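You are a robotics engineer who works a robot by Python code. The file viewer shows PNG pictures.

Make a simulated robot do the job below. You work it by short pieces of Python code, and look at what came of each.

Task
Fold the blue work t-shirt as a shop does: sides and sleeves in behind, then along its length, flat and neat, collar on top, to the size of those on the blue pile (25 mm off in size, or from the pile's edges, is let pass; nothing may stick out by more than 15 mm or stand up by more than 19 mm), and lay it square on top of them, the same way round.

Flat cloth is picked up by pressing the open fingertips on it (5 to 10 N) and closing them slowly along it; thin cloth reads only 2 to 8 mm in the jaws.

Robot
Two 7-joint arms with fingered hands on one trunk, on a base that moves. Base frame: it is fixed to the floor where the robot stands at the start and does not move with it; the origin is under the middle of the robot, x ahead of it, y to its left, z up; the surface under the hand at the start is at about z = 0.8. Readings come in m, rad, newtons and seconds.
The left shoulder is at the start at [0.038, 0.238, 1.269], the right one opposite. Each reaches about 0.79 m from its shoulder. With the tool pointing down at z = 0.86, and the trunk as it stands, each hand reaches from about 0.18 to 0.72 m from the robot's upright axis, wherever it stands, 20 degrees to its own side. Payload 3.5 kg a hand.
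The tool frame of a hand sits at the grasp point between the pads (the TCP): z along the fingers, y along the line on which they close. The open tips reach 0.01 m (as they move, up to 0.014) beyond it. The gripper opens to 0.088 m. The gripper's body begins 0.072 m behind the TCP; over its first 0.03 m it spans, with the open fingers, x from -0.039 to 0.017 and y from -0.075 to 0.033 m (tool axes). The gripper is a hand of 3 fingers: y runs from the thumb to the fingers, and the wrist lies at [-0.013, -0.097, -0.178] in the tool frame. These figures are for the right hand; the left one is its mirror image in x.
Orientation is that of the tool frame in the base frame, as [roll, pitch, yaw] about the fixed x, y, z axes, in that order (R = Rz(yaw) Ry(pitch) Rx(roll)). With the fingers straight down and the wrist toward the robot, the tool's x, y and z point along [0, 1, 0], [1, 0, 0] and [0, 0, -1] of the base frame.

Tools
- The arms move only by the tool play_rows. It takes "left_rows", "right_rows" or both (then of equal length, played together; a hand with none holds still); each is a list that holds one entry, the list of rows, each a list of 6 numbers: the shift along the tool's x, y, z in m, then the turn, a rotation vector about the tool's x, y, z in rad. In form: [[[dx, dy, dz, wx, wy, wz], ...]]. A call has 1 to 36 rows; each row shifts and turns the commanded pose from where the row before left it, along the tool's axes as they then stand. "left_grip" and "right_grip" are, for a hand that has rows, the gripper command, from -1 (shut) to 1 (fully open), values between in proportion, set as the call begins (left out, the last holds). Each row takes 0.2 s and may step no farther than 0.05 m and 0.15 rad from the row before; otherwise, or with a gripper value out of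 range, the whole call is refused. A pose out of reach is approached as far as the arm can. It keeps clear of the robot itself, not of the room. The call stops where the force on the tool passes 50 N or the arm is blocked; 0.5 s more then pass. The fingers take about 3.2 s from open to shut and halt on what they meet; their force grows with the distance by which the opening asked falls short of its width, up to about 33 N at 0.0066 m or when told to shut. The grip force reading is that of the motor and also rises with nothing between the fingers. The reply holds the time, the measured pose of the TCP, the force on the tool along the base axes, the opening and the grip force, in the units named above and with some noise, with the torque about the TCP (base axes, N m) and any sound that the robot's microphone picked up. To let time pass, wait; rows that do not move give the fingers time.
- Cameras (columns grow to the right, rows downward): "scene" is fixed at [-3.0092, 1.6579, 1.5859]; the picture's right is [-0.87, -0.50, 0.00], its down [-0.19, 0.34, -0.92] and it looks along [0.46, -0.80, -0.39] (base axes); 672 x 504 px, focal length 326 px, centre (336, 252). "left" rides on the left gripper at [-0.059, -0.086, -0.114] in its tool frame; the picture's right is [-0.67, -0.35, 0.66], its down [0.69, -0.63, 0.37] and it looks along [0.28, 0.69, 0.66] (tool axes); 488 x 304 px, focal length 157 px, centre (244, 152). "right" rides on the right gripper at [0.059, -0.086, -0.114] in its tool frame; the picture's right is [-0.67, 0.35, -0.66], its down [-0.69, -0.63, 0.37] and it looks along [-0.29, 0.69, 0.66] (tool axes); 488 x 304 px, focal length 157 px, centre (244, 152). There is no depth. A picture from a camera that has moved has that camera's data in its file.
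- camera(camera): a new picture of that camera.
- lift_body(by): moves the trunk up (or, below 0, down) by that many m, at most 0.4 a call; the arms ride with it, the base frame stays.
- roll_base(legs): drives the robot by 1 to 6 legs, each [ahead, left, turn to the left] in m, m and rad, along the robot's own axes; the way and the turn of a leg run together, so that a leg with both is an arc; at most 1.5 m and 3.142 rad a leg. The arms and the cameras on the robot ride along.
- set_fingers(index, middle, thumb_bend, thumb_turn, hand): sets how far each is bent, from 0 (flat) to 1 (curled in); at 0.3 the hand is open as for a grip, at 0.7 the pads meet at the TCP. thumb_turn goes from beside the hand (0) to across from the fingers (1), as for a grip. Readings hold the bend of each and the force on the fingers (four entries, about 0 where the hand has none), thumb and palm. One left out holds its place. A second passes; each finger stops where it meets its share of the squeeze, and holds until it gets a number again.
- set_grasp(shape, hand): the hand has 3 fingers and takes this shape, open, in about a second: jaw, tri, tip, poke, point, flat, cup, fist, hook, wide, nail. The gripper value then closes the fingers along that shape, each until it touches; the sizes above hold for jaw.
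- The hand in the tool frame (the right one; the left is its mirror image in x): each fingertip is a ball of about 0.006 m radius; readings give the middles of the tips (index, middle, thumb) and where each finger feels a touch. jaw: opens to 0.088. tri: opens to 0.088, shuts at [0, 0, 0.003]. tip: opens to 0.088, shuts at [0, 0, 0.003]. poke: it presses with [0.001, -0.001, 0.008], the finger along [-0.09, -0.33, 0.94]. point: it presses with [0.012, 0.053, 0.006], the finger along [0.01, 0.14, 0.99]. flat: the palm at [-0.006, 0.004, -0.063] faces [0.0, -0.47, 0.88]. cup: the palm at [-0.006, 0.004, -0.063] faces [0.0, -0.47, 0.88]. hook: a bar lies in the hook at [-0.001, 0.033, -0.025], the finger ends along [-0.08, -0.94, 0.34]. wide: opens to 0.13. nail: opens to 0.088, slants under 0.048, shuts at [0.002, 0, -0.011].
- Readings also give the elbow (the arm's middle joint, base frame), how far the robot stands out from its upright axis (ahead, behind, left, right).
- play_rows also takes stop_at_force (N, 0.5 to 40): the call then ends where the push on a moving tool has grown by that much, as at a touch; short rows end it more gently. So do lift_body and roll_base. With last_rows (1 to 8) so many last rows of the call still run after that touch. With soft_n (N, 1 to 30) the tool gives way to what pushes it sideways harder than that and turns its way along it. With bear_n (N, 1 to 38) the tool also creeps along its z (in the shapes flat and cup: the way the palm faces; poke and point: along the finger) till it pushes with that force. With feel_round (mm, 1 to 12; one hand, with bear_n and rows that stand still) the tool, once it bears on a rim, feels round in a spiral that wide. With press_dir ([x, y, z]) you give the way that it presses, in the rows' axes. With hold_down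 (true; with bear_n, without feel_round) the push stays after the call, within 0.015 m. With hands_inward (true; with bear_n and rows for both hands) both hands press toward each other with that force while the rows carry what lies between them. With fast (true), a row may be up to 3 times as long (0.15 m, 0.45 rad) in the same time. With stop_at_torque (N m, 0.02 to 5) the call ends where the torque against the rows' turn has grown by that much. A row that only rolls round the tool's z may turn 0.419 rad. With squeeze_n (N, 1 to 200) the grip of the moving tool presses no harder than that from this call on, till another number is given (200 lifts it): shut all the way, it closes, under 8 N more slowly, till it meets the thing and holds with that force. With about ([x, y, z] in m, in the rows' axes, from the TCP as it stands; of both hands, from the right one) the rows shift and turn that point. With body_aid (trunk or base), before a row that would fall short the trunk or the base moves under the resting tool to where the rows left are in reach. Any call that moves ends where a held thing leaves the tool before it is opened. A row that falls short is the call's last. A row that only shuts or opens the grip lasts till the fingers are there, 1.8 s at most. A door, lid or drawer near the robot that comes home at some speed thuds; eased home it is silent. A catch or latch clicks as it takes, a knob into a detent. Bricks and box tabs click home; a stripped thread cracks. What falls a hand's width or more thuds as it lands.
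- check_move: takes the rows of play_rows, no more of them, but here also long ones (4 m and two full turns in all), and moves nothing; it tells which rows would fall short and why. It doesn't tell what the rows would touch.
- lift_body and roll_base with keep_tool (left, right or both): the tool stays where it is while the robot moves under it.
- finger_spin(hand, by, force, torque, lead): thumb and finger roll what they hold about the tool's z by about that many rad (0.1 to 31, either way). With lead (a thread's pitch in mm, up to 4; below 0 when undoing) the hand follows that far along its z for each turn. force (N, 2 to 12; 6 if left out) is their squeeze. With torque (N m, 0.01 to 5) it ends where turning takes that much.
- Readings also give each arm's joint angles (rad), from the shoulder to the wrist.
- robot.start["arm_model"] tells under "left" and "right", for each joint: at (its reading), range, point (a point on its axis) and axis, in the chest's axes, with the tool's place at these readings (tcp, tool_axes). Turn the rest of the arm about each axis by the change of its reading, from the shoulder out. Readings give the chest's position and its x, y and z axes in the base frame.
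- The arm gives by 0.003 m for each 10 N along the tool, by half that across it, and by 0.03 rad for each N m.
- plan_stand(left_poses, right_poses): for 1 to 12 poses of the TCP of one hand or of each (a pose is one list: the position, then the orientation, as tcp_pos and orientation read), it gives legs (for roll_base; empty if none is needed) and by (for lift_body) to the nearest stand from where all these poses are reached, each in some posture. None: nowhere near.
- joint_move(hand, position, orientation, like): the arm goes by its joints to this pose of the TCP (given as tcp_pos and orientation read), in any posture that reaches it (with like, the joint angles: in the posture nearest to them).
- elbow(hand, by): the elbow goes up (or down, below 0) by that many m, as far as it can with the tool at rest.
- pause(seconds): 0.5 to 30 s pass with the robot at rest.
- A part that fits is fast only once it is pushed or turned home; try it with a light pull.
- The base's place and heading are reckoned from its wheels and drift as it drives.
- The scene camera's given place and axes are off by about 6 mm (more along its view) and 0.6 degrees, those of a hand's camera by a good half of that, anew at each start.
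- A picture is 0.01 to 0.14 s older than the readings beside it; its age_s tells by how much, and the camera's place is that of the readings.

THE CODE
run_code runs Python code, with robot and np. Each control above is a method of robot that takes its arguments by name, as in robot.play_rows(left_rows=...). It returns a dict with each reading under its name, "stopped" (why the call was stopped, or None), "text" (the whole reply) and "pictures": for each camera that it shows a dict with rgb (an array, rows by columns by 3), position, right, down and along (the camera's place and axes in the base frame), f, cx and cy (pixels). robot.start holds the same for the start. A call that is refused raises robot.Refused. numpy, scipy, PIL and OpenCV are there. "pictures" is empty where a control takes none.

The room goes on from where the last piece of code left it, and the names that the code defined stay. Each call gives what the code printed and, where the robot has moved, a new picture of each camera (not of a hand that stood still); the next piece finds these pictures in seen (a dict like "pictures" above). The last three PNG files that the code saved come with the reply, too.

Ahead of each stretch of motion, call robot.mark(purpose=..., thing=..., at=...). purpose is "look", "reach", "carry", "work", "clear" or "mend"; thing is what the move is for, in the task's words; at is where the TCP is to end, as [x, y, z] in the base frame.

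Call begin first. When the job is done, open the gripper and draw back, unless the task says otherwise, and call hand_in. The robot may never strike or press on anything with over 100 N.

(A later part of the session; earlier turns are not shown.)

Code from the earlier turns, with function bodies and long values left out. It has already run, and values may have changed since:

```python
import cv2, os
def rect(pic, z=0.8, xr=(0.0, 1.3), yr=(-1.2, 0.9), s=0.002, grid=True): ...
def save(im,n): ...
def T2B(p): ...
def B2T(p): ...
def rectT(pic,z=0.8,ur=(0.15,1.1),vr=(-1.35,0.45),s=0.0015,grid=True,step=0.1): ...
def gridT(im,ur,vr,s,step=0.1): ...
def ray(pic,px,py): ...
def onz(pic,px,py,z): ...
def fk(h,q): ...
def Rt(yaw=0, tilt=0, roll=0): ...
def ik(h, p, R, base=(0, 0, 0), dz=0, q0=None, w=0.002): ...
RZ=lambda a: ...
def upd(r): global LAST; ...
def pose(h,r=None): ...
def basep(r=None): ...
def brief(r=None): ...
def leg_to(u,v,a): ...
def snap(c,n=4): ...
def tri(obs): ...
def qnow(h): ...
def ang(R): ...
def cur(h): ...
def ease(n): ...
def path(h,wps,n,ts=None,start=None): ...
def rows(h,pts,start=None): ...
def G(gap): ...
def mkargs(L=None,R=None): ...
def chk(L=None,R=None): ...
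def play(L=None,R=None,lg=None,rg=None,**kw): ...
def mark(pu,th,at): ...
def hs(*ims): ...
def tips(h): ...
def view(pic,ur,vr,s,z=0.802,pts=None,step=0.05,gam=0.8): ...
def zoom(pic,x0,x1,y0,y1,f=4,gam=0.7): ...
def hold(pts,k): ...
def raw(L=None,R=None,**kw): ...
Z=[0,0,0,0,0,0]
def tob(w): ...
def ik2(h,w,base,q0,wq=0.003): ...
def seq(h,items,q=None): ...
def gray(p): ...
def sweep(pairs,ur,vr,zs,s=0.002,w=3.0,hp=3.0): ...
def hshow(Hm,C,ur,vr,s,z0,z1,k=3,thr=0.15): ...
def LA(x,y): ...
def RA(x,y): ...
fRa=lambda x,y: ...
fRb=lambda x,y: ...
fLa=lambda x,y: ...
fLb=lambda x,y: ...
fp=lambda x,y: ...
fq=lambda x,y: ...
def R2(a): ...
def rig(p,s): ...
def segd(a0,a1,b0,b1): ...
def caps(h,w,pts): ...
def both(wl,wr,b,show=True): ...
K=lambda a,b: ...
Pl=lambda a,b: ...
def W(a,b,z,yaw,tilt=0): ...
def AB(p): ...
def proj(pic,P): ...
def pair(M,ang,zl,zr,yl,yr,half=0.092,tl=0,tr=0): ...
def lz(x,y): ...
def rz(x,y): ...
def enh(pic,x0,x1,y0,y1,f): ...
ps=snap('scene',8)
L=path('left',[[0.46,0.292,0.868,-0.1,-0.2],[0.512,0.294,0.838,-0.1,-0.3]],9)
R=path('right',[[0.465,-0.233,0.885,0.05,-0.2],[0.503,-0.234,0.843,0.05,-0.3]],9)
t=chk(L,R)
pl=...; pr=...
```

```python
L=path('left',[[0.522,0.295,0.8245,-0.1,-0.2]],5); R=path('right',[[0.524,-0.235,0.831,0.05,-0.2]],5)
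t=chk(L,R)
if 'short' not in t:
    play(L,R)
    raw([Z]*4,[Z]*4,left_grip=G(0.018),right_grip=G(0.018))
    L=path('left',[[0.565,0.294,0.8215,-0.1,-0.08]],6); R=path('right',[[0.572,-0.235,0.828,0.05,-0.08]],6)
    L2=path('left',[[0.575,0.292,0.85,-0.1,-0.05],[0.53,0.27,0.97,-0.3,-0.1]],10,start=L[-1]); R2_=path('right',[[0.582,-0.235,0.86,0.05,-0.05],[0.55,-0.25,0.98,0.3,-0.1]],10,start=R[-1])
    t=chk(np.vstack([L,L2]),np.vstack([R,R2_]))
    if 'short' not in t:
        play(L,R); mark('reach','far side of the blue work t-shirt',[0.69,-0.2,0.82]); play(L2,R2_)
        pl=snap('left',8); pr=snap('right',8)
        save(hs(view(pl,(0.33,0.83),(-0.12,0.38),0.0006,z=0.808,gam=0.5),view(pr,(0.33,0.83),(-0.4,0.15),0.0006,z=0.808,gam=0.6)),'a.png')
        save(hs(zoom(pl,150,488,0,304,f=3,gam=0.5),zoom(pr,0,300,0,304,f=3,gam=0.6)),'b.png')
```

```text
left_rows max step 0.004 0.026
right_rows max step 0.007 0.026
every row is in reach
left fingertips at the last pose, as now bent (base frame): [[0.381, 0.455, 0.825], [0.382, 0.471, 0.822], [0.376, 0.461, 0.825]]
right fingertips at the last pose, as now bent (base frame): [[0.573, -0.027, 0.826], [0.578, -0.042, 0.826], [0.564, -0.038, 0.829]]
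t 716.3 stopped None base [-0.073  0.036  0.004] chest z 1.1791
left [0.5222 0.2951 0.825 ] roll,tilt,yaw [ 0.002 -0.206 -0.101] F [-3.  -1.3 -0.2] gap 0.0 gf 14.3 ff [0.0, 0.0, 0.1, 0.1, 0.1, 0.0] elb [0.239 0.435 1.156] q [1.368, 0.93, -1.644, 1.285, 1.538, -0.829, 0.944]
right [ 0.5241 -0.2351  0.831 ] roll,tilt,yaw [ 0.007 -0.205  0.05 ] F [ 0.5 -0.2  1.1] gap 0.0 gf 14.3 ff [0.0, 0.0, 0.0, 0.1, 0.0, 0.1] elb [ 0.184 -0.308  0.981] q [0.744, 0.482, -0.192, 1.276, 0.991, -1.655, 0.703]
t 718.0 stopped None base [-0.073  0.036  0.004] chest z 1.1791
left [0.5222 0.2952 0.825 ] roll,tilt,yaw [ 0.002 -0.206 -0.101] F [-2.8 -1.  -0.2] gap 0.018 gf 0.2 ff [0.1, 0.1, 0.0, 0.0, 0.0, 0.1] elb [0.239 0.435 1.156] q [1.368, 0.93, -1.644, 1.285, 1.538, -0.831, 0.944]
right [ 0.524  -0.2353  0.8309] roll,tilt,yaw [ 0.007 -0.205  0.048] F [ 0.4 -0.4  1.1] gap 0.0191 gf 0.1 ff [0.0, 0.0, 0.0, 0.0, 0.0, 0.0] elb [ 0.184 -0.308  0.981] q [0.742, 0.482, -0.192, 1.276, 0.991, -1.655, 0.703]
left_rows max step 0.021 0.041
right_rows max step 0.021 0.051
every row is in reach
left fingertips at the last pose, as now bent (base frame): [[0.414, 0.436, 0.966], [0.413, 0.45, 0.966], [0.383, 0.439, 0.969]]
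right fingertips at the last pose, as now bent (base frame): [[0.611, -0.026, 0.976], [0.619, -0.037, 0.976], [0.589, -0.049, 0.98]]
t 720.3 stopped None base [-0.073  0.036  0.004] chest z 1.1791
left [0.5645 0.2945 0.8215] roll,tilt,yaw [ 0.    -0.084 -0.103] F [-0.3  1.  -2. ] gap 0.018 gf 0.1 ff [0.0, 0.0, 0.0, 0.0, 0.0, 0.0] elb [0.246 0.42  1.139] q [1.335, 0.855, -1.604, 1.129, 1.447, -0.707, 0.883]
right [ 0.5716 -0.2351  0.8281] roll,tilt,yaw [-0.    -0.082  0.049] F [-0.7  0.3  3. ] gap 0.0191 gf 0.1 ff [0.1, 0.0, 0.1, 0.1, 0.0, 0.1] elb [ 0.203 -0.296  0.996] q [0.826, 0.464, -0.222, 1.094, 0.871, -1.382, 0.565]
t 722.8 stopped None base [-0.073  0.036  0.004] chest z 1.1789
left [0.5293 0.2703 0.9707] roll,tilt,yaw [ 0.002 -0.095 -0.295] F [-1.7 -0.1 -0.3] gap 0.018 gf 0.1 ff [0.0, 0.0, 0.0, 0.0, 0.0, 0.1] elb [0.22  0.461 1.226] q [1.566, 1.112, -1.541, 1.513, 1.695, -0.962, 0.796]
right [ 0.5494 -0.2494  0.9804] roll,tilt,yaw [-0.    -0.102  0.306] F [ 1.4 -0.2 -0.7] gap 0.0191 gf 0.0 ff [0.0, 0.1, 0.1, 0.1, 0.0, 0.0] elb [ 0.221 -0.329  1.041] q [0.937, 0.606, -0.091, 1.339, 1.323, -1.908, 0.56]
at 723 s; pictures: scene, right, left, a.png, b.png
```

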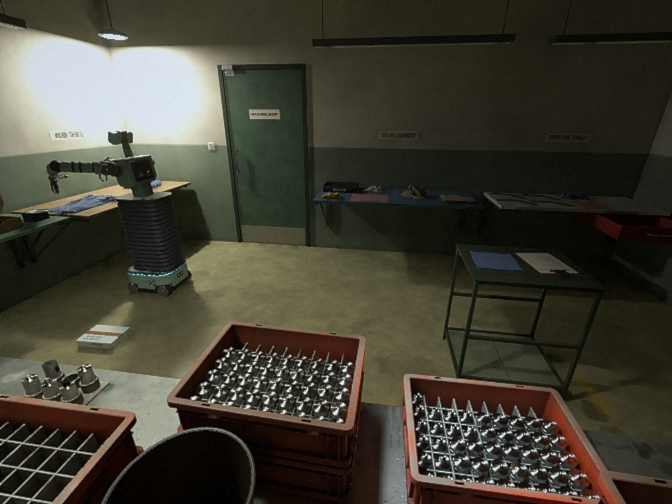

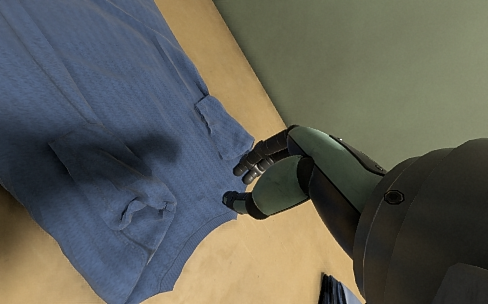

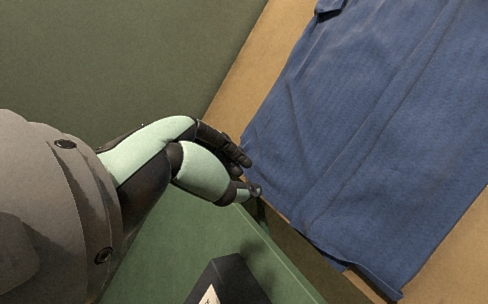

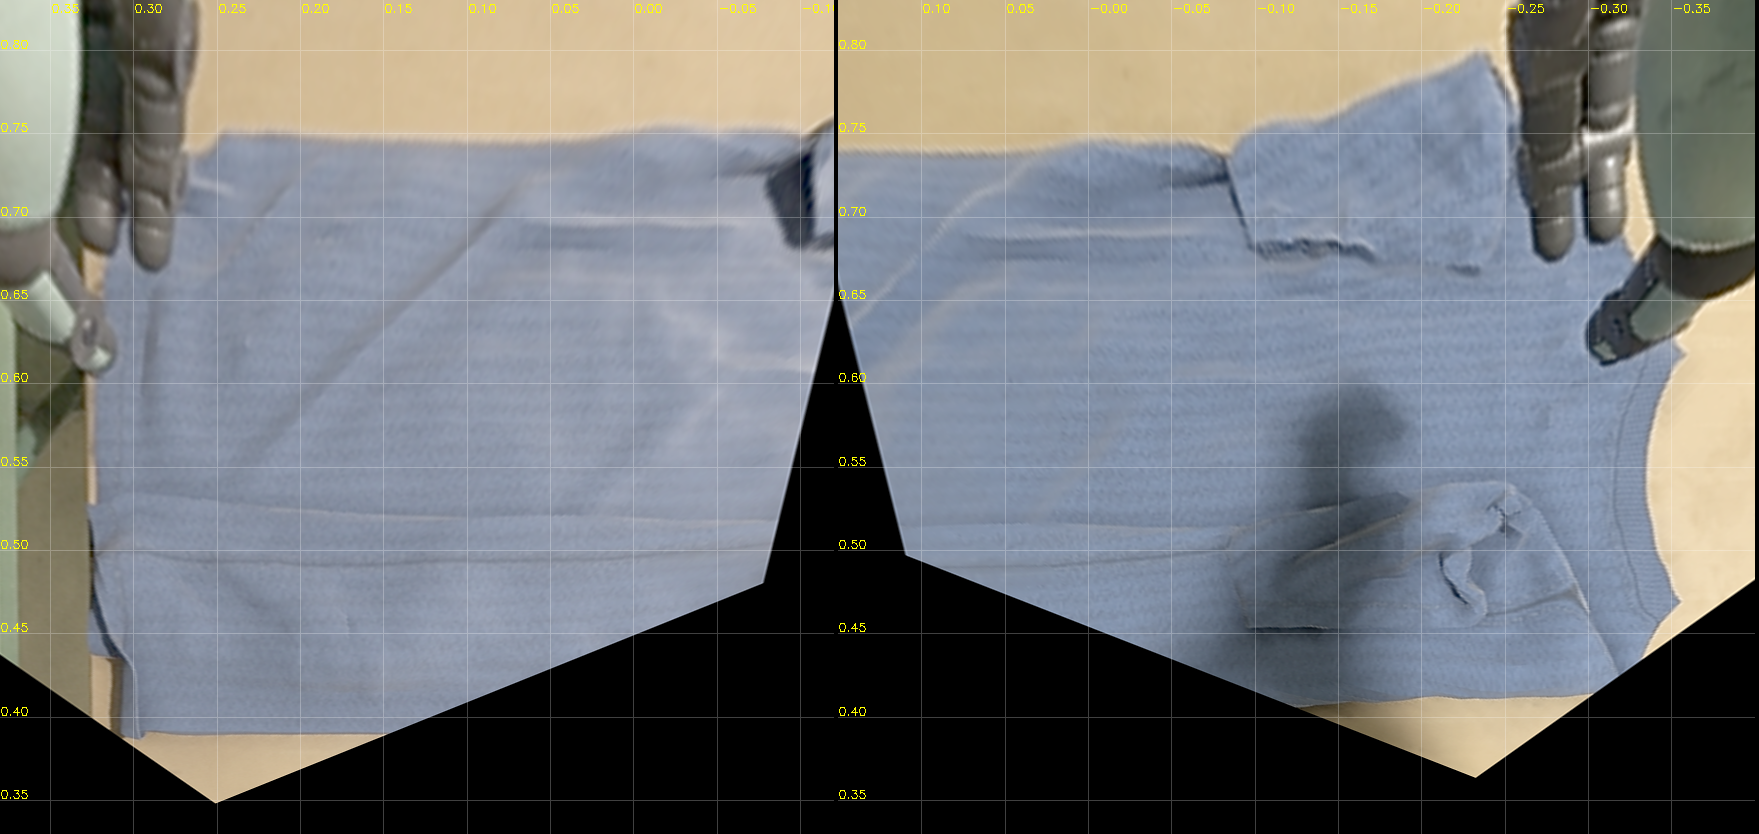

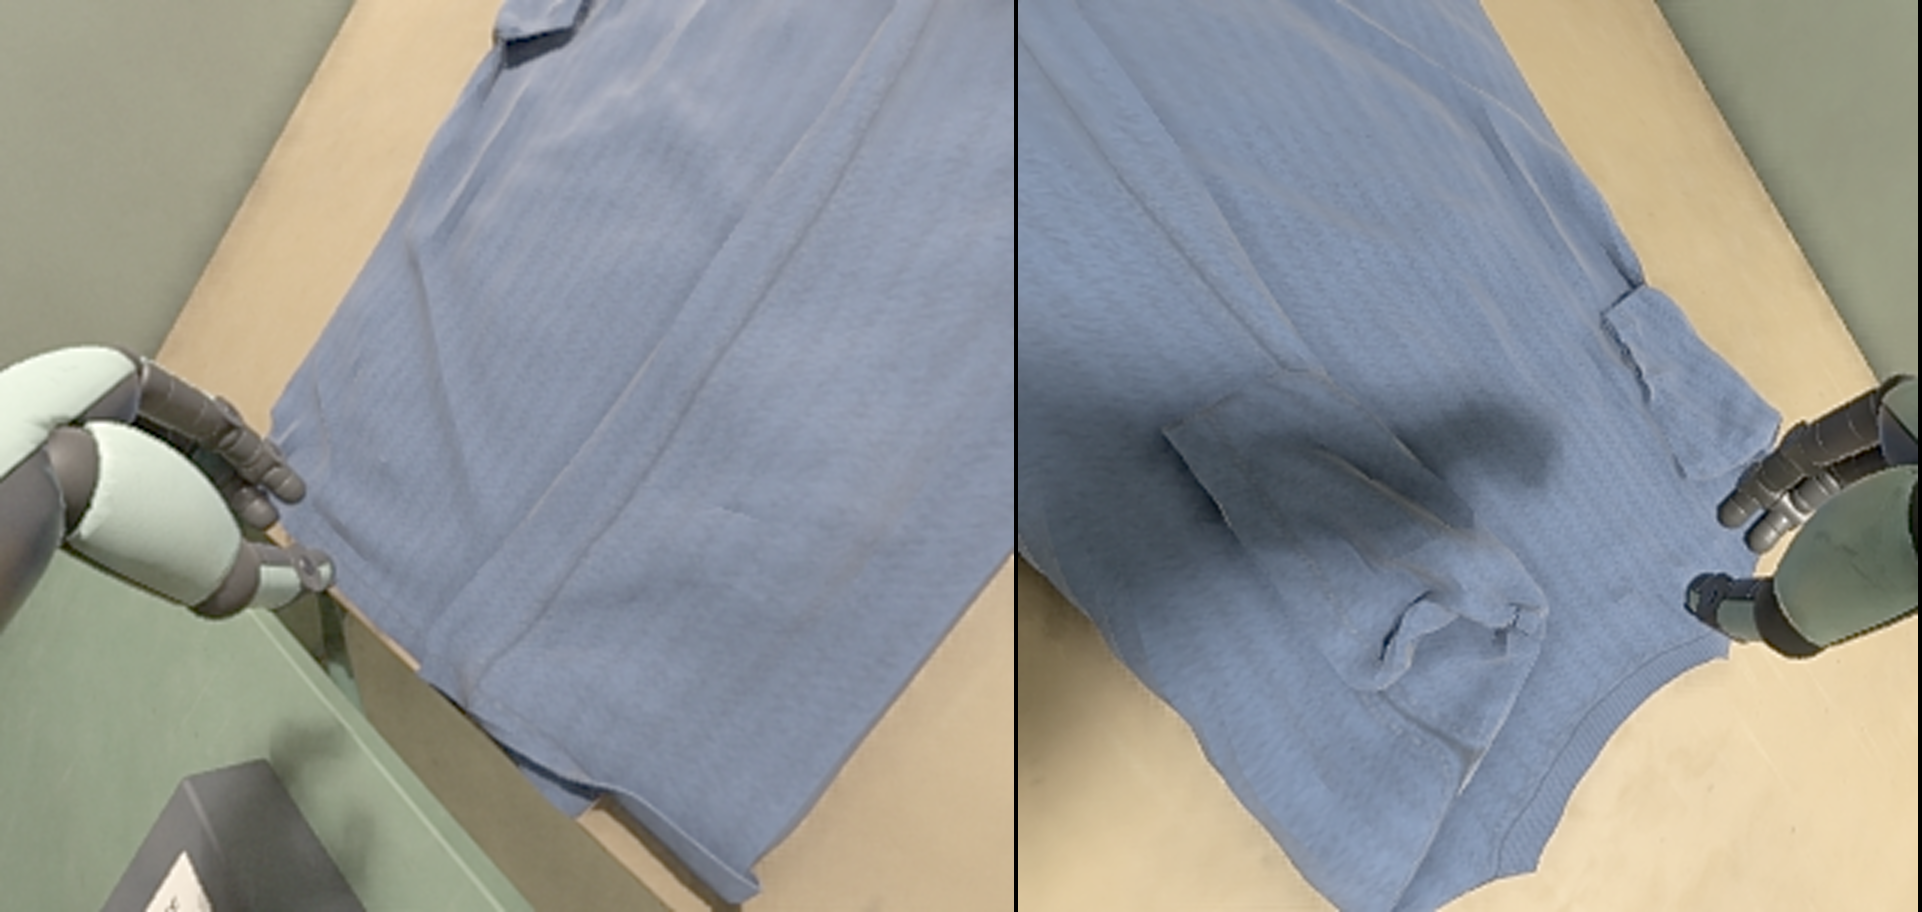

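```python
for b in ((0.012,0.035,0),):
    for u in (0.72,0.735,0.75):
        for tl in (0,0.15):
            both([u,0.285,0.813,-0.1,tl,0],[u-0.03,-0.215,0.817,0.2,tl,0],b)
    both([0.72,0.27,0.813,-0.8,0,0],[0.69,-0.23,0.817,0.9,0,0],b)
    both([0.72,0.27,0.813,-1.2,0,0.2],[0.69,-0.23,0.817,1.3,0,-0.2],b)
```

```text
[ 0.72  0.28  0.81 -0.1   0.    0.  ] [ 0.69 -0.22  0.82  0.2   0.    0.  ] (0.012, 0.035, 0) err 0 0 clear 355 elbow q 0.40 0.83
[ 0.72  0.28  0.81 -0.1   0.15  0.  ] [ 0.69 -0.22  0.82  0.2   0.15  0.  ] (0.012, 0.035, 0) err 0 0 clear 356 elbow q 0.72 0.99
[ 0.74  0.28  0.81 -0.1   0.    0.  ] [ 0.7  -0.22  0.82  0.2   0.    0.  ] (0.012, 0.035, 0) err 9 0 clear 354 elbow q 0.19 0.66
[ 0.74  0.28  0.81 -0.1   0.15  0.  ] [ 0.7  -0.22  0.82  0.2   0.15  0.  ] (0.012, 0.035, 0) err 0 0 clear 355 elbow q 0.50 0.86
[ 0.75  0.28  0.81 -0.1   0.    0.  ] [ 0.72 -0.22  0.82  0.2   0.    0.  ] (0.012, 0.035, 0) err 21 0 clear 353 elbow q 0.19 0.38
[ 0.75  0.28  0.81 -0.1   0.15  0.  ] [ 0.72 -0.22  0.82  0.2   0.15  0.  ] (0.012, 0.035, 0) err 6 0 clear 354 elbow q 0.19 0.70
[ 0.72  0.27  0.81 -0.8   0.    0.  ] [ 0.69 -0.23  0.82  0.9   0.    0.  ] (0.012, 0.035, 0) err 27 13 clear 353 elbow q 0.19 0.19
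[ 0.72  0.27  0.81 -1.2   0.    0.2 ] [ 0.69 -0.23  0.82  1.3   0.   -0.2 ] (0.012, 0.035, 0) err 29 15 clear 353 elbow q 0.19 0.19
at 723 s; pictures: none, as the robot has not moved
```

```python
upd(robot.roll_base(legs=[leg_to(0.005,0.04,0)])); brief()
L=path('left',[[0.705,0.275,0.87,-0.1,0.05]],9); R=path('right',[[0.683,-0.215,0.87,0.25,0.0]],9)
t=chk(L,R)
if 'short' not in t:
    play(L,R,lg=0.042,rg=0.05)
    pl2=snap('left',10); pr2=snap('right',10)
    save(hs(view(pl2,(0.62,0.82),(0.14,0.35),0.00025,z=0.808,gam=0.5,pts=tips('left'),step=0.02),view(pr2,(0.62,0.82),(-0.3,-0.05),0.00025,z=0.815,gam=0.6,pts=tips('right'),step=0.02)),'a.png')
    save(hs(zoom(pl2,190,400,80,260,f=4,gam=0.5),zoom(pr2,70,330,80,280,f=4,gam=0.6)),'b.png')
```

```text
t 724.5 stopped None base [0.002 0.038 0.003] chest z 1.1789
left [0.6075 0.2749 0.9696] roll,tilt,yaw [ 0.002 -0.096 -0.295] F [-0.   0.8 -2.1] gap 0.018 gf 0.2 ff [0.1, 0.0, 0.0, 0.0, 0.0, 0.1] elb [0.298 0.467 1.227] q [1.566, 1.115, -1.543, 1.52, 1.691, -0.962, 0.803]
right [ 0.629  -0.2443  0.9798] roll,tilt,yaw [ 0.    -0.103  0.304] F [ 1.8  0.2 -0.2] gap 0.0191 gf 0.0 ff [0.0, 0.0, 0.0, 0.0, 0.1, 0.0] elb [ 0.3   -0.324  1.042] q [0.937, 0.606, -0.091, 1.34, 1.325, -1.908, 0.562]
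left_rows max step 0.021 0.037
right_rows max step 0.019 0.018
every row is in reach
left fingertips at the last pose, as now bent (base frame): [[0.578, 0.505, 0.868], [0.574, 0.519, 0.868], [0.547, 0.502, 0.867]]
right fingertips at the last pose, as now bent (base frame): [[0.724, 0.053, 0.868], [0.732, 0.041, 0.868], [0.701, 0.031, 0.869]]
t 726.7 stopped None base [0.001 0.038 0.003] chest z 1.179
left [0.705  0.2749 0.87  ] roll,tilt,yaw [ 0.     0.049 -0.099] F [-1.8  1.3 -0.2] gap 0.0415 gf 0.1 ff [0.0, 0.1, 0.0, 0.0, 0.0, 0.0] elb [0.342 0.389 1.142] q [1.391, 0.738, -1.525, 0.927, 1.45, -0.684, 0.794]
right [ 0.6828 -0.215   0.8701] roll,tilt,yaw [-0.002 -0.     0.253] F [-0.1 -1.1  2.7] gap 0.0487 gf 0.1 ff [0.0, 0.0, 0.0, 0.0, 0.0, 0.1] elb [ 0.304 -0.283  1.02 ] q [0.934, 0.461, -0.182, 0.995, 0.977, -1.319, 0.274]
at 727 s; pictures: scene, right, left, a.png, b.png
```

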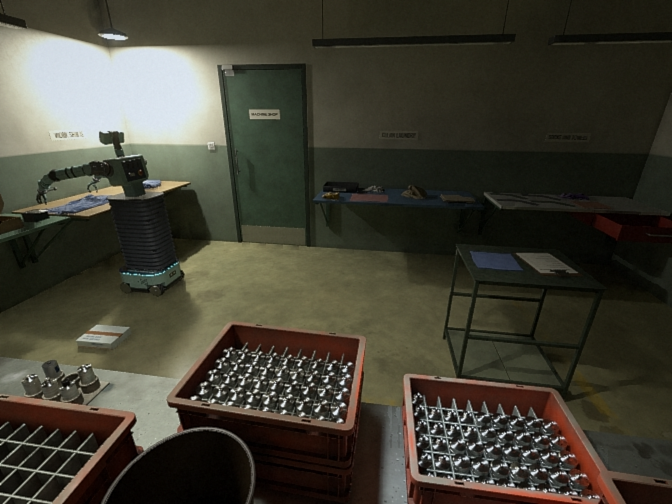

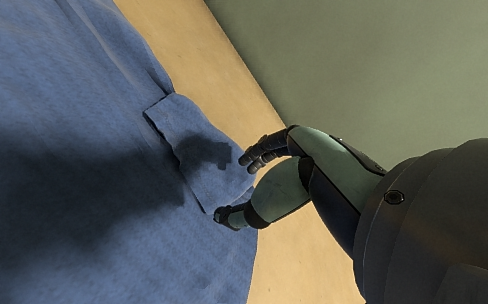

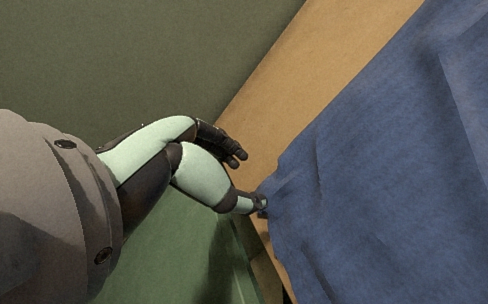

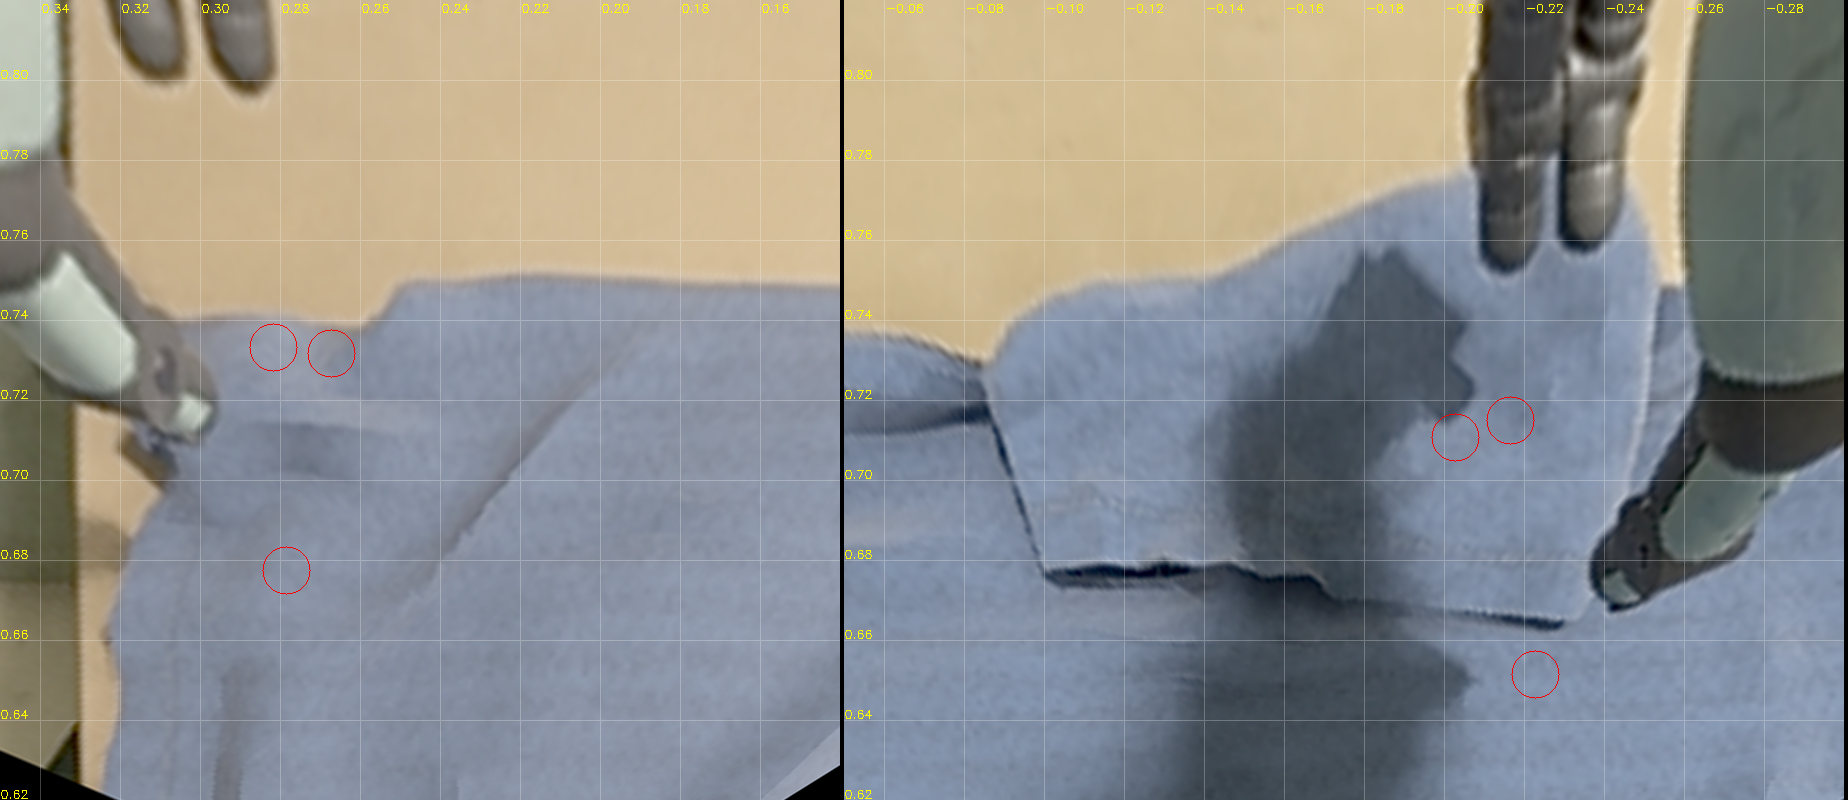

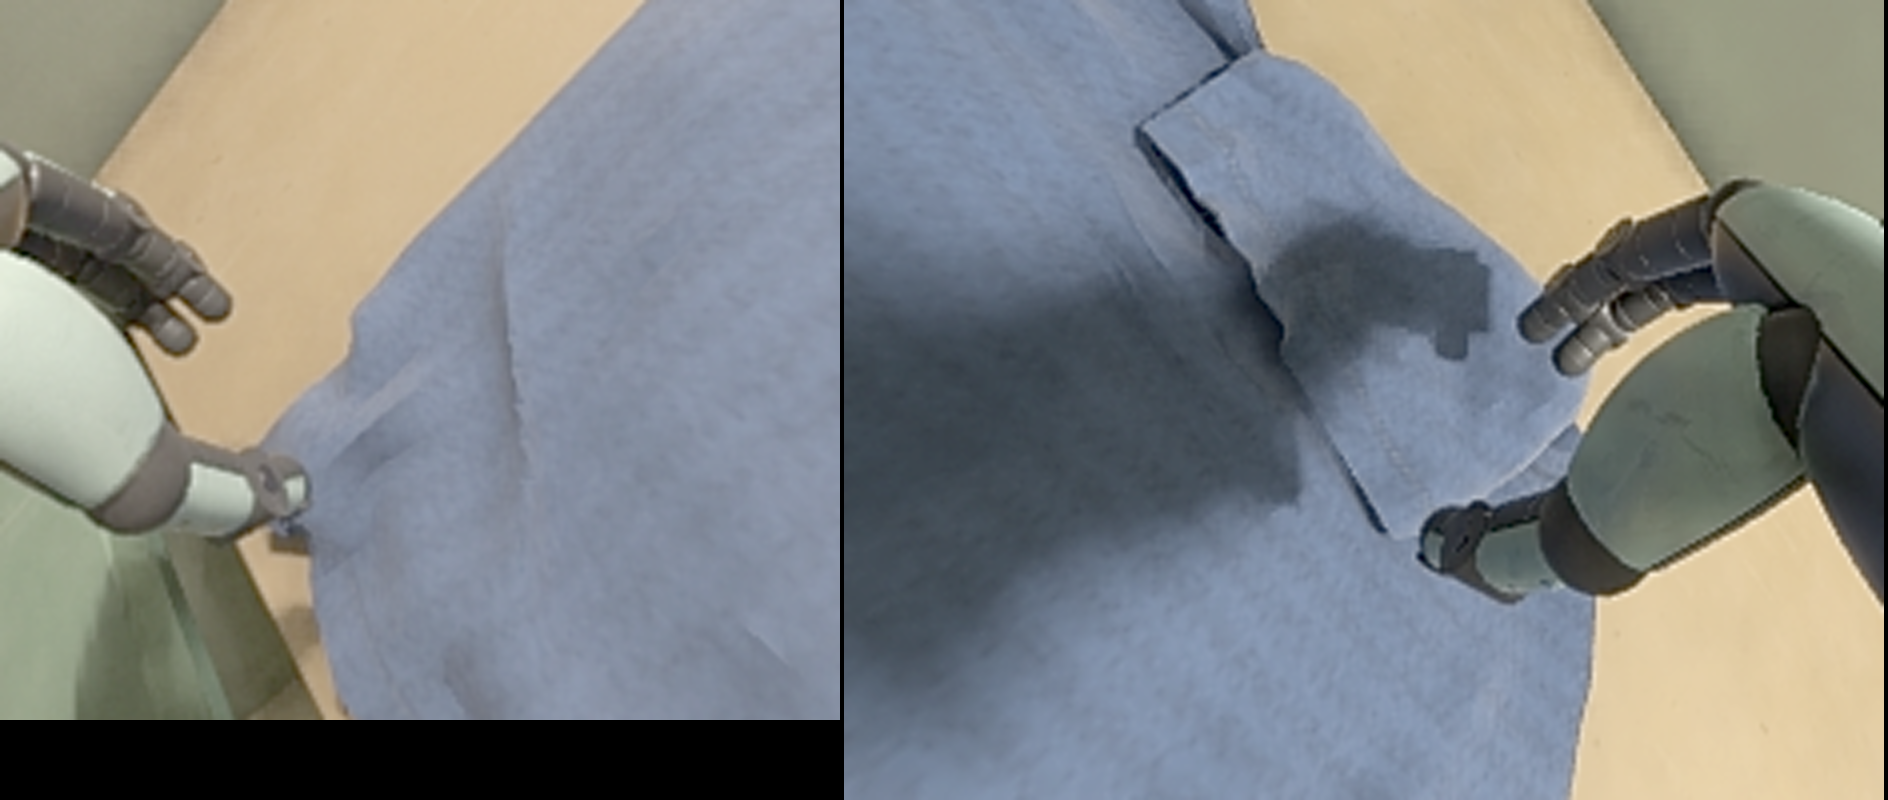

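```python
mark('reach','far side of the blue work t-shirt',[0.718,0.278,0.813])
L=path('left',[[0.7175,0.278,0.8155,-0.1,0.06]],6); R=path('right',[[0.68,-0.206,0.8155,0.2,0.0]],6)
t=chk(L,R)
if 'short' not in t:
    play(L,R,lg=0.029)
    raw([[0,0,.001,0,0,0]]*2+[Z]*4,None,bear_n=6.5)
    raw([Z]*8,None,left_grip=-1,bear_n=6.5,squeeze_n=14)
    raw(None,[Z]*10,right_grip=-1,squeeze_n=14)
    mark('work','far side of the blue work t-shirt',[0.6,0.28,0.83])
    L=path('left',[[0.712,0.279,0.835,-0.1,0.06],[0.69,0.281,0.858,-0.1,0.06]],8); R=path('right',[[0.685,-0.207,0.86,0.2,0.05],[0.695,-0.208,0.935,0.2,0.15]],8)
    t=chk(L,R)
    if 'short' not in t:
        play(L,R)
        pl2=snap('left',8); pr2=snap('right',8); ps=snap('scene',6)
        save(hs(zoom(pl2,150,488,0,304,f=3,gam=0.5),zoom(pr2,0,300,0,304,f=3,gam=0.55)),'b.png')
        save(zoom(ps,30,130,170,225,f=12,gam=0.55),'c.png')
```

```text
left_rows max step 0.012 0.003
right_rows max step 0.012 0.012
every row is in reach
left fingertips at the last pose, as now bent (base frame): [[0.6, 0.516, 0.814], [0.597, 0.529, 0.814], [0.546, 0.506, 0.811]]
right fingertips at the last pose, as now bent (base frame): [[0.731, 0.068, 0.813], [0.74, 0.056, 0.813], [0.681, 0.031, 0.814]]
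t 728.3 stopped None base [0.001 0.038 0.003] chest z 1.179
left [0.7182 0.2783 0.8153] roll,tilt,yaw [ 0.003  0.062 -0.099] F [-2.3  1.4  1.5] gap 0.0293 gf 0.0 ff [0.0, 0.1, 0.0, 0.0, 0.1, 0.0] elb [0.345 0.344 1.096] q [1.295, 0.546, -1.447, 0.581, 1.545, -0.572, 0.49]
right [ 0.6801 -0.2059  0.8157] roll,tilt,yaw [-0.     0.     0.199] F [-0.2 -0.7  3.6] gap 0.0487 gf 0.1 ff [0.0, 0.0, 0.1, 0.0, 0.0, 0.1] elb [ 0.298 -0.27   1.006] q [0.901, 0.407, -0.22, 0.894, 0.866, -1.145, 0.269]
t 730.0 stopped None base [0.001 0.038 0.005] chest z 1.179
left [0.7182 0.2774 0.8121] roll,tilt,yaw [ 0.004  0.06  -0.099] F [-1.   2.3  7.2] gap 0.029 gf 0.0 ff [0.1, 0.1, 0.0, 0.1, 0.0, 0.1] elb [0.346 0.338 1.092] q [1.288, 0.52, -1.428, 0.532, 1.569, -0.574, 0.44]
right [ 0.6797 -0.2059  0.8162] roll,tilt,yaw [-0.     0.     0.199] F [-0.2 -0.7  3.4] gap 0.0487 gf 0.1 ff [0.1, 0.0, 0.0, 0.0, 0.0, 0.1] elb [ 0.299 -0.269  1.007] q [0.904, 0.405, -0.22, 0.89, 0.866, -1.143, 0.265]
t 733.5 stopped None base [0.001 0.038 0.005] chest z 1.179
left [0.7187 0.278  0.8121] roll,tilt,yaw [ 0.004  0.062 -0.099] F [-0.6  3.2  5.5] gap 0.0 gf 14.1 ff [0.0, 0.8, 0.0, 0.0, 0.1, 0.0] elb [0.345 0.338 1.092] q [1.286, 0.518, -1.426, 0.531, 1.566, -0.571, 0.438]
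right [ 0.6796 -0.206   0.8161] roll,tilt,yaw [-0.     0.     0.199] F [-0.1 -0.4  3.1] gap 0.0487 gf 0.1 ff [0.0, 0.0, 0.1, 0.1, 0.0, 0.1] elb [ 0.299 -0.269  1.007] q [0.904, 0.405, -0.22, 0.89, 0.866, -1.143, 0.265]
t 738.1 stopped None base [0.001 0.038 0.003] chest z 1.179
left [0.7189 0.2779 0.8121] roll,tilt,yaw [ 0.004  0.062 -0.099] F [-1.1  3.4  6.1] gap 0.0 gf 14.0 ff [0.1, 1.0, 0.0, 0.0, 0.0, 0.1] elb [0.346 0.338 1.092] q [1.286, 0.518, -1.426, 0.531, 1.566, -0.571, 0.44]
right [ 0.6798 -0.206   0.8164] roll,tilt,yaw [-0.     0.     0.199] F [-0.  -0.4  3.6] gap 0.0 gf 14.1 ff [0.1, 0.0, 0.0, 0.0, 0.0, 0.0] elb [ 0.299 -0.269  1.007] q [0.904, 0.405, -0.22, 0.89, 0.866, -1.143, 0.267]
left_rows max step 0.009 0.002
right_rows max step 0.02 0.026
every row is in reach
left fingertips at the last pose, as now bent (base frame): [[0.548, 0.498, 0.853], [0.55, 0.513, 0.85], [0.54, 0.505, 0.851]]
right fingertips at the last pose, as now bent (base frame): [[0.723, 0.058, 0.931], [0.731, 0.046, 0.931], [0.716, 0.046, 0.93]]
t 740.2 stopped None base [0.001 0.038 0.003] chest z 1.1789
left [0.6885 0.2812 0.8559] roll,tilt,yaw [-0.005  0.063 -0.1  ] F [ 0.  -0.2 -1.2] gap 0.0 gf 14.3 ff [0.1, 0.0, 0.1, 0.0, 0.0, 0.1] elb [0.332 0.408 1.136] q [1.342, 0.796, -1.506, 1.04, 1.312, -0.663, 0.909]
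right [ 0.6947 -0.2078  0.9342] roll,tilt,yaw [0.002 0.15  0.199] F [ 1.1 -0.4  1.7] gap 0.0 gf 14.2 ff [0.2, 0.0, 0.0, 0.0, 0.0, 0.0] elb [ 0.301 -0.291  1.02 ] q [0.92, 0.483, -0.147, 1.185, 0.929, -1.339, 0.405]
at 740 s; pictures: scene, right, left, b.png, c.png
```

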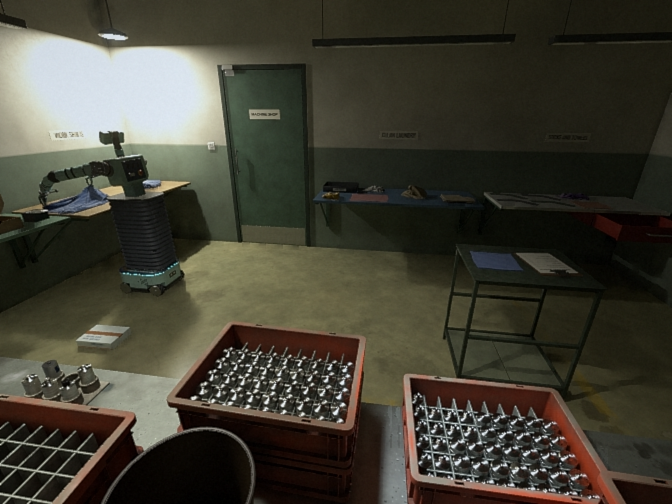

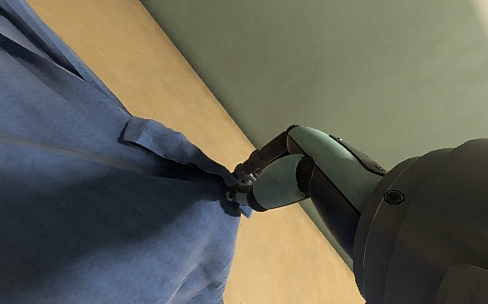

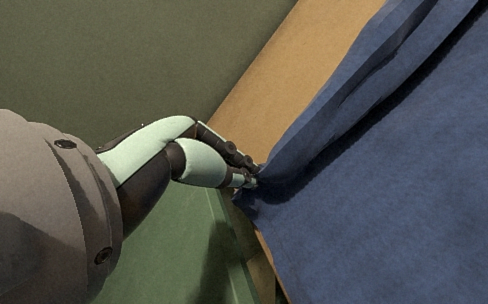

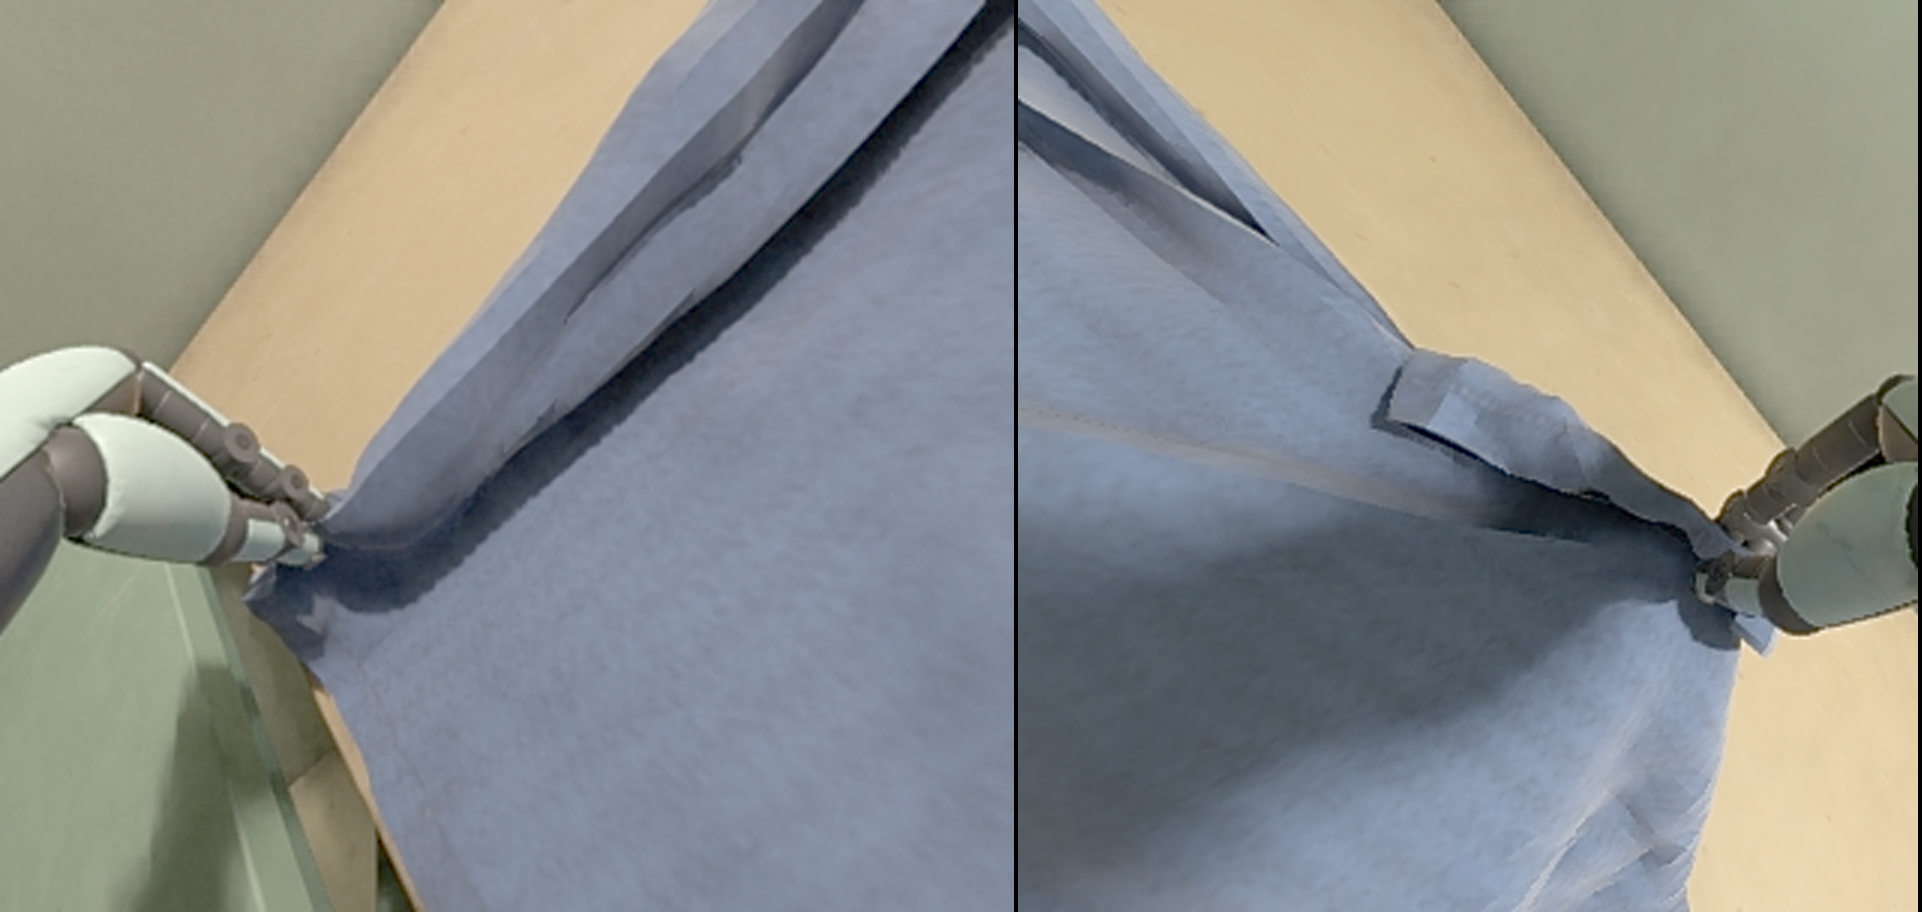

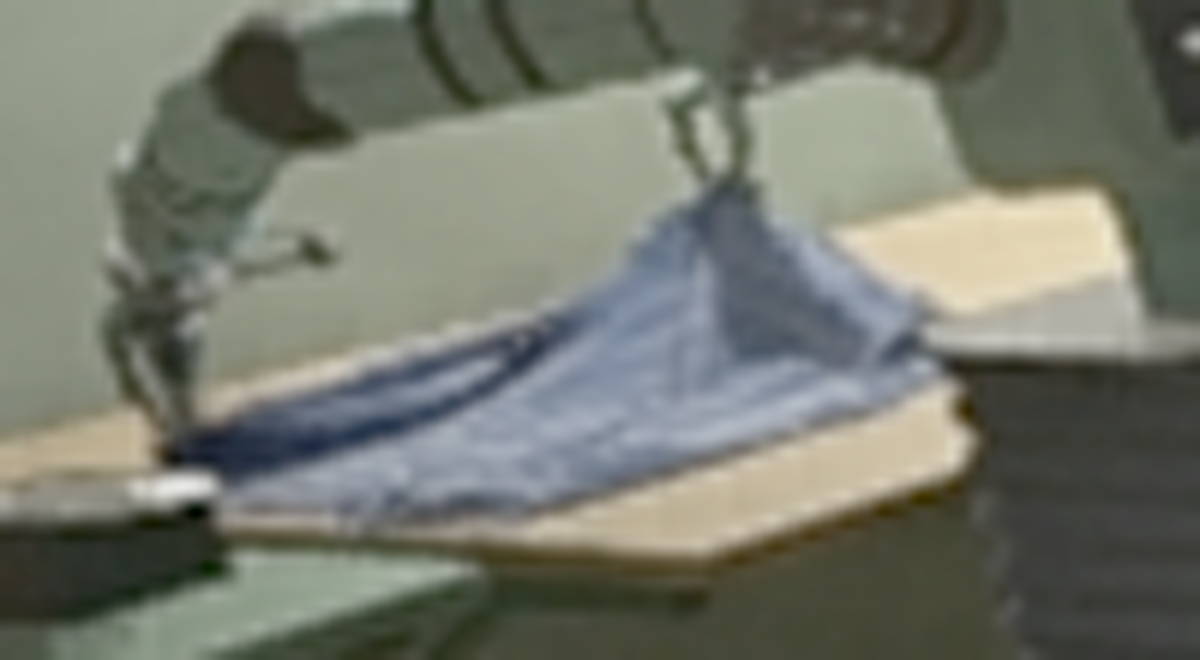

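```python
pr2=snap('right',12); ps=snap('scene',16)
save(hs(view(pr2,(0.4,0.82),(-0.4,0.15),0.0006,z=0.808,gam=0.55),view(pl2,(0.4,0.82),(-0.1,0.35),0.0006,z=0.808,gam=0.55)),'a.png')
im=zoom(ps,30,130,170,225,f=14,gam=0.55)
for P in ([0.39,0.30,0.805],[0.39,0.15,0.805],[0.40,0.0,0.805],[0.407,-0.12,0.805],[0.413,-0.3,0.805],[0.47,-0.355,0.805],[0.24,0.325,0.8],[0.24,0.0,0.8]):
    x,y=proj(ps,P); cv2.circle(im,(int((x-30+0.5)*14),int((y-170+0.5)*14)),5,(255,0,0),-1)
save(im,'c.png')
```

```text
at 740 s; pictures: a.png, c.png
```

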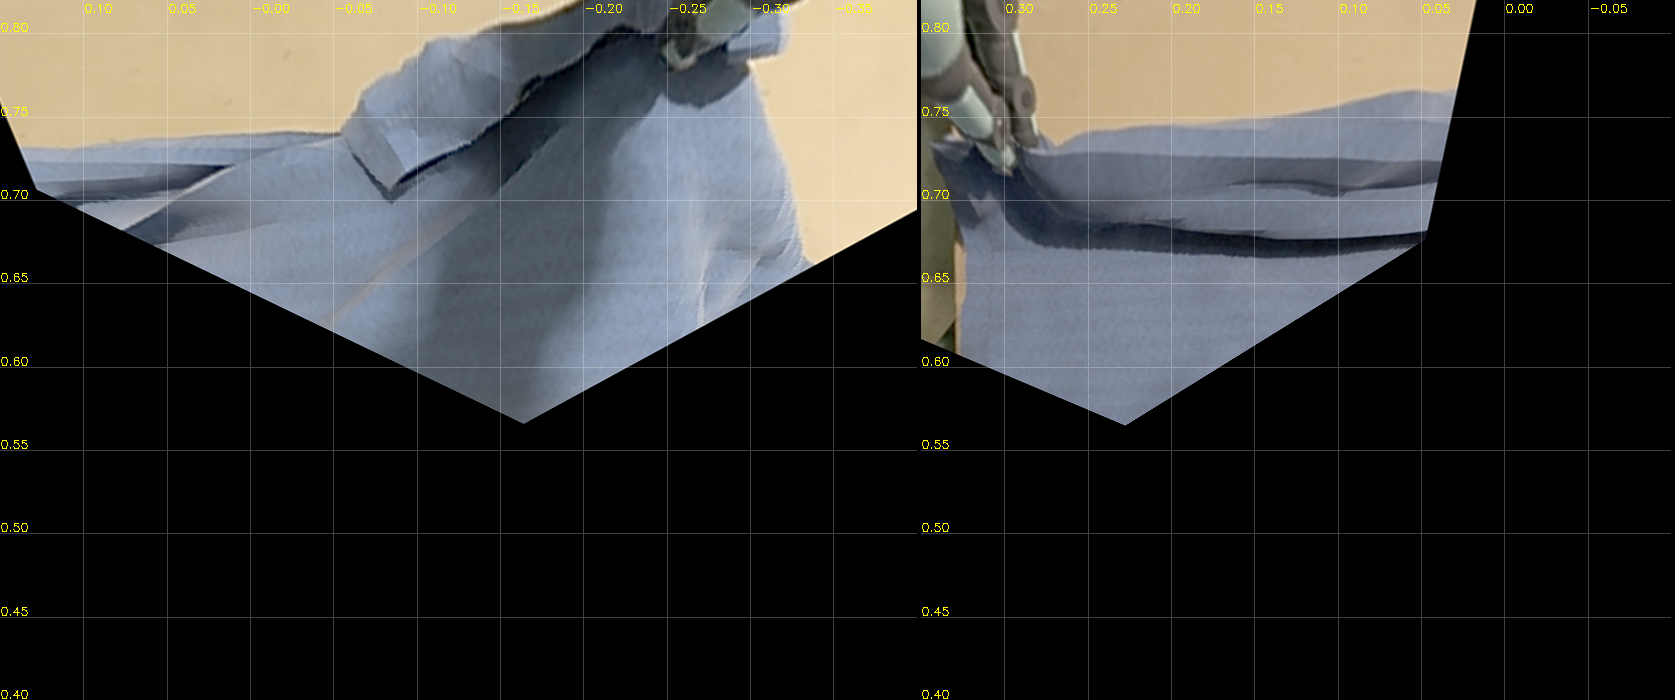

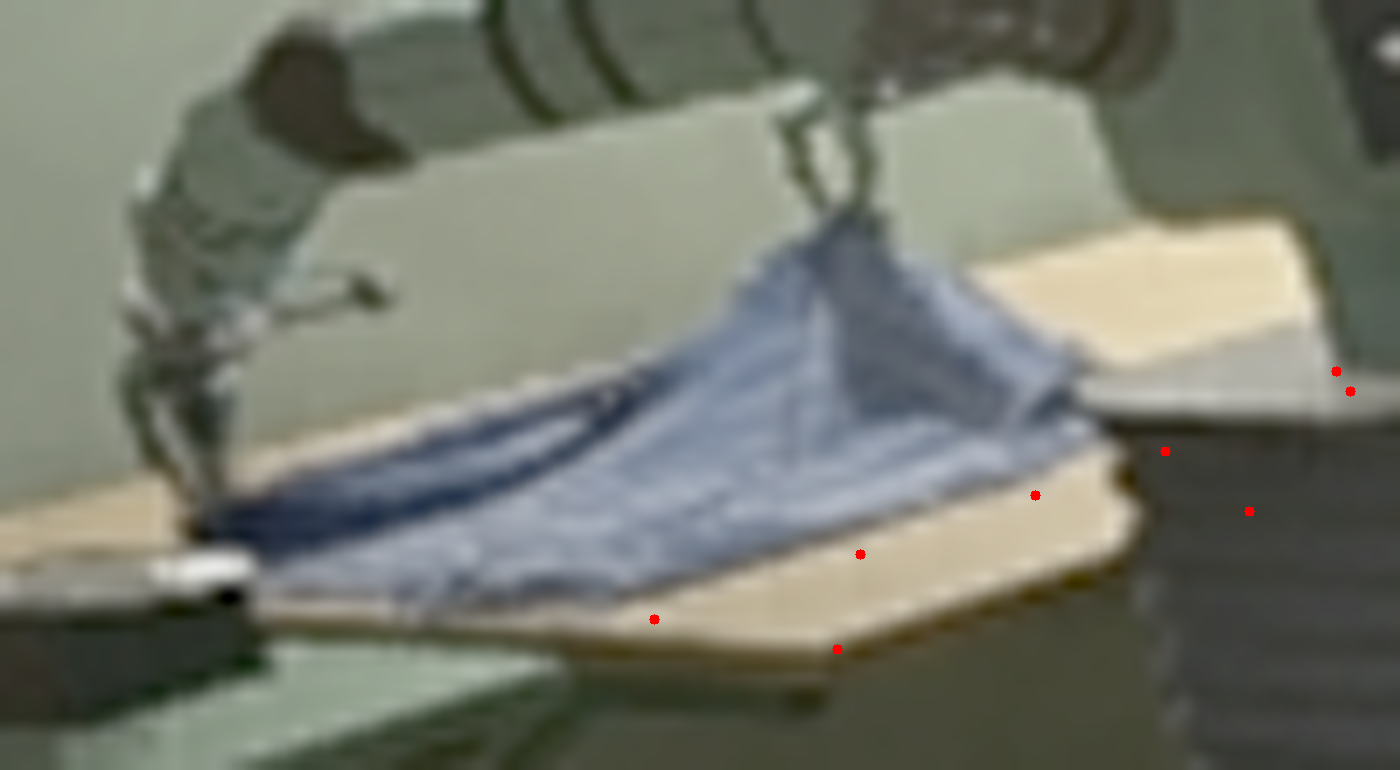

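```python
mark('mend','far sleeve of the blue work t-shirt',[0.69,-0.206,0.824])
L=path('left',[[0.712,0.281,0.83,-0.1,0.06]],8); R=path('right',[[0.708,-0.21,0.87,0.2,0.1],[0.695,-0.21,0.822,0.2,0.05]],8)
t=chk(L,R)
if 'short' not in t:
    play(L,R)
    raw(None,[Z]*5,right_grip=G(0.04))
    play(None,path('right',[[0.69,-0.21,0.85,0.2,0.05],[0.645,-0.2,0.885,0.2,0.1]],6))
    pr2=snap('right',12)
    save(hs(zoom(pr2,0,330,30,304,f=3,gam=0.6),view(pr2,(0.5,0.82),(-0.38,0.0),0.0004,z=0.812,gam=0.6,pts=tips('right'),step=0.02)),'b.png')
```

```text
left_rows max step 0.006 0.001
right_rows max step 0.019 0.017
every row is in reach
left fingertips at the last pose, as now bent (base frame): [[0.57, 0.506, 0.827], [0.572, 0.521, 0.824], [0.562, 0.513, 0.825]]
right fingertips at the last pose, as now bent (base frame): [[0.724, 0.056, 0.818], [0.732, 0.044, 0.818], [0.716, 0.044, 0.819]]
t 742.6 stopped None base [0.001 0.038 0.003] chest z 1.179
left [0.7129 0.2815 0.8289] roll,tilt,yaw [ 0.002  0.056 -0.101] F [-1.8  1.4 -1.2] gap 0.0 gf 14.0 ff [0.0, 0.0, 0.0, 0.0, 0.0, 0.0] elb [0.342 0.366 1.108] q [1.307, 0.625, -1.454, 0.716, 1.477, -0.607, 0.607]
right [ 0.6956 -0.2098  0.8223] roll,tilt,yaw [0.    0.051 0.203] F [ 0.8 -1.2  1.9] gap 0.0 gf 14.2 ff [0.0, 0.0, 0.0, 0.1, 0.1, 0.0] elb [ 0.304 -0.267  1.014] q [0.932, 0.405, -0.208, 0.831, 0.862, -1.059, 0.197]
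t 744.9 stopped None base [0.001 0.038 0.003] chest z 1.179
left [0.7129 0.2815 0.8289] roll,tilt,yaw [ 0.002  0.058 -0.101] F [-1.9  1.5 -1.3] gap 0.0 gf 14.2 ff [0.0, 0.1, 0.0, 0.0, 0.0, 0.0] elb [0.342 0.366 1.108] q [1.307, 0.625, -1.454, 0.716, 1.477, -0.607, 0.607]
right [ 0.6954 -0.2104  0.8222] roll,tilt,yaw [0.    0.051 0.203] F [ 1.4 -0.4  3.6] gap 0.0391 gf 0.1 ff [0.0, 0.1, 0.0, 0.0, 0.0, 0.1] elb [ 0.304 -0.268  1.013] q [0.93, 0.407, -0.208, 0.833, 0.862, -1.061, 0.197]
t 746.6 stopped None base [0.001 0.038 0.005] chest z 1.179
left [0.7128 0.2814 0.829 ] roll,tilt,yaw [ 0.002  0.056 -0.101] F [-1.8  1.4 -1.3] gap 0.0 gf 14.1 ff [0.0, 0.0, 0.0, 0.1, 0.0, 0.0] elb [0.343 0.365 1.108] q [1.307, 0.623, -1.454, 0.714, 1.478, -0.607, 0.606]
right [ 0.6444 -0.2003  0.8848] roll,tilt,yaw [0.002 0.098 0.194] F [-0.8 -0.4  0.7] gap 0.0391 gf 0.1 ff [0.0, 0.0, 0.1, 0.0, 0.0, 0.0] elb [ 0.262 -0.3    0.978] q [0.74, 0.464, -0.157, 1.386, 0.892, -1.401, 0.497]
at 747 s; pictures: scene, right, left, b.png
```

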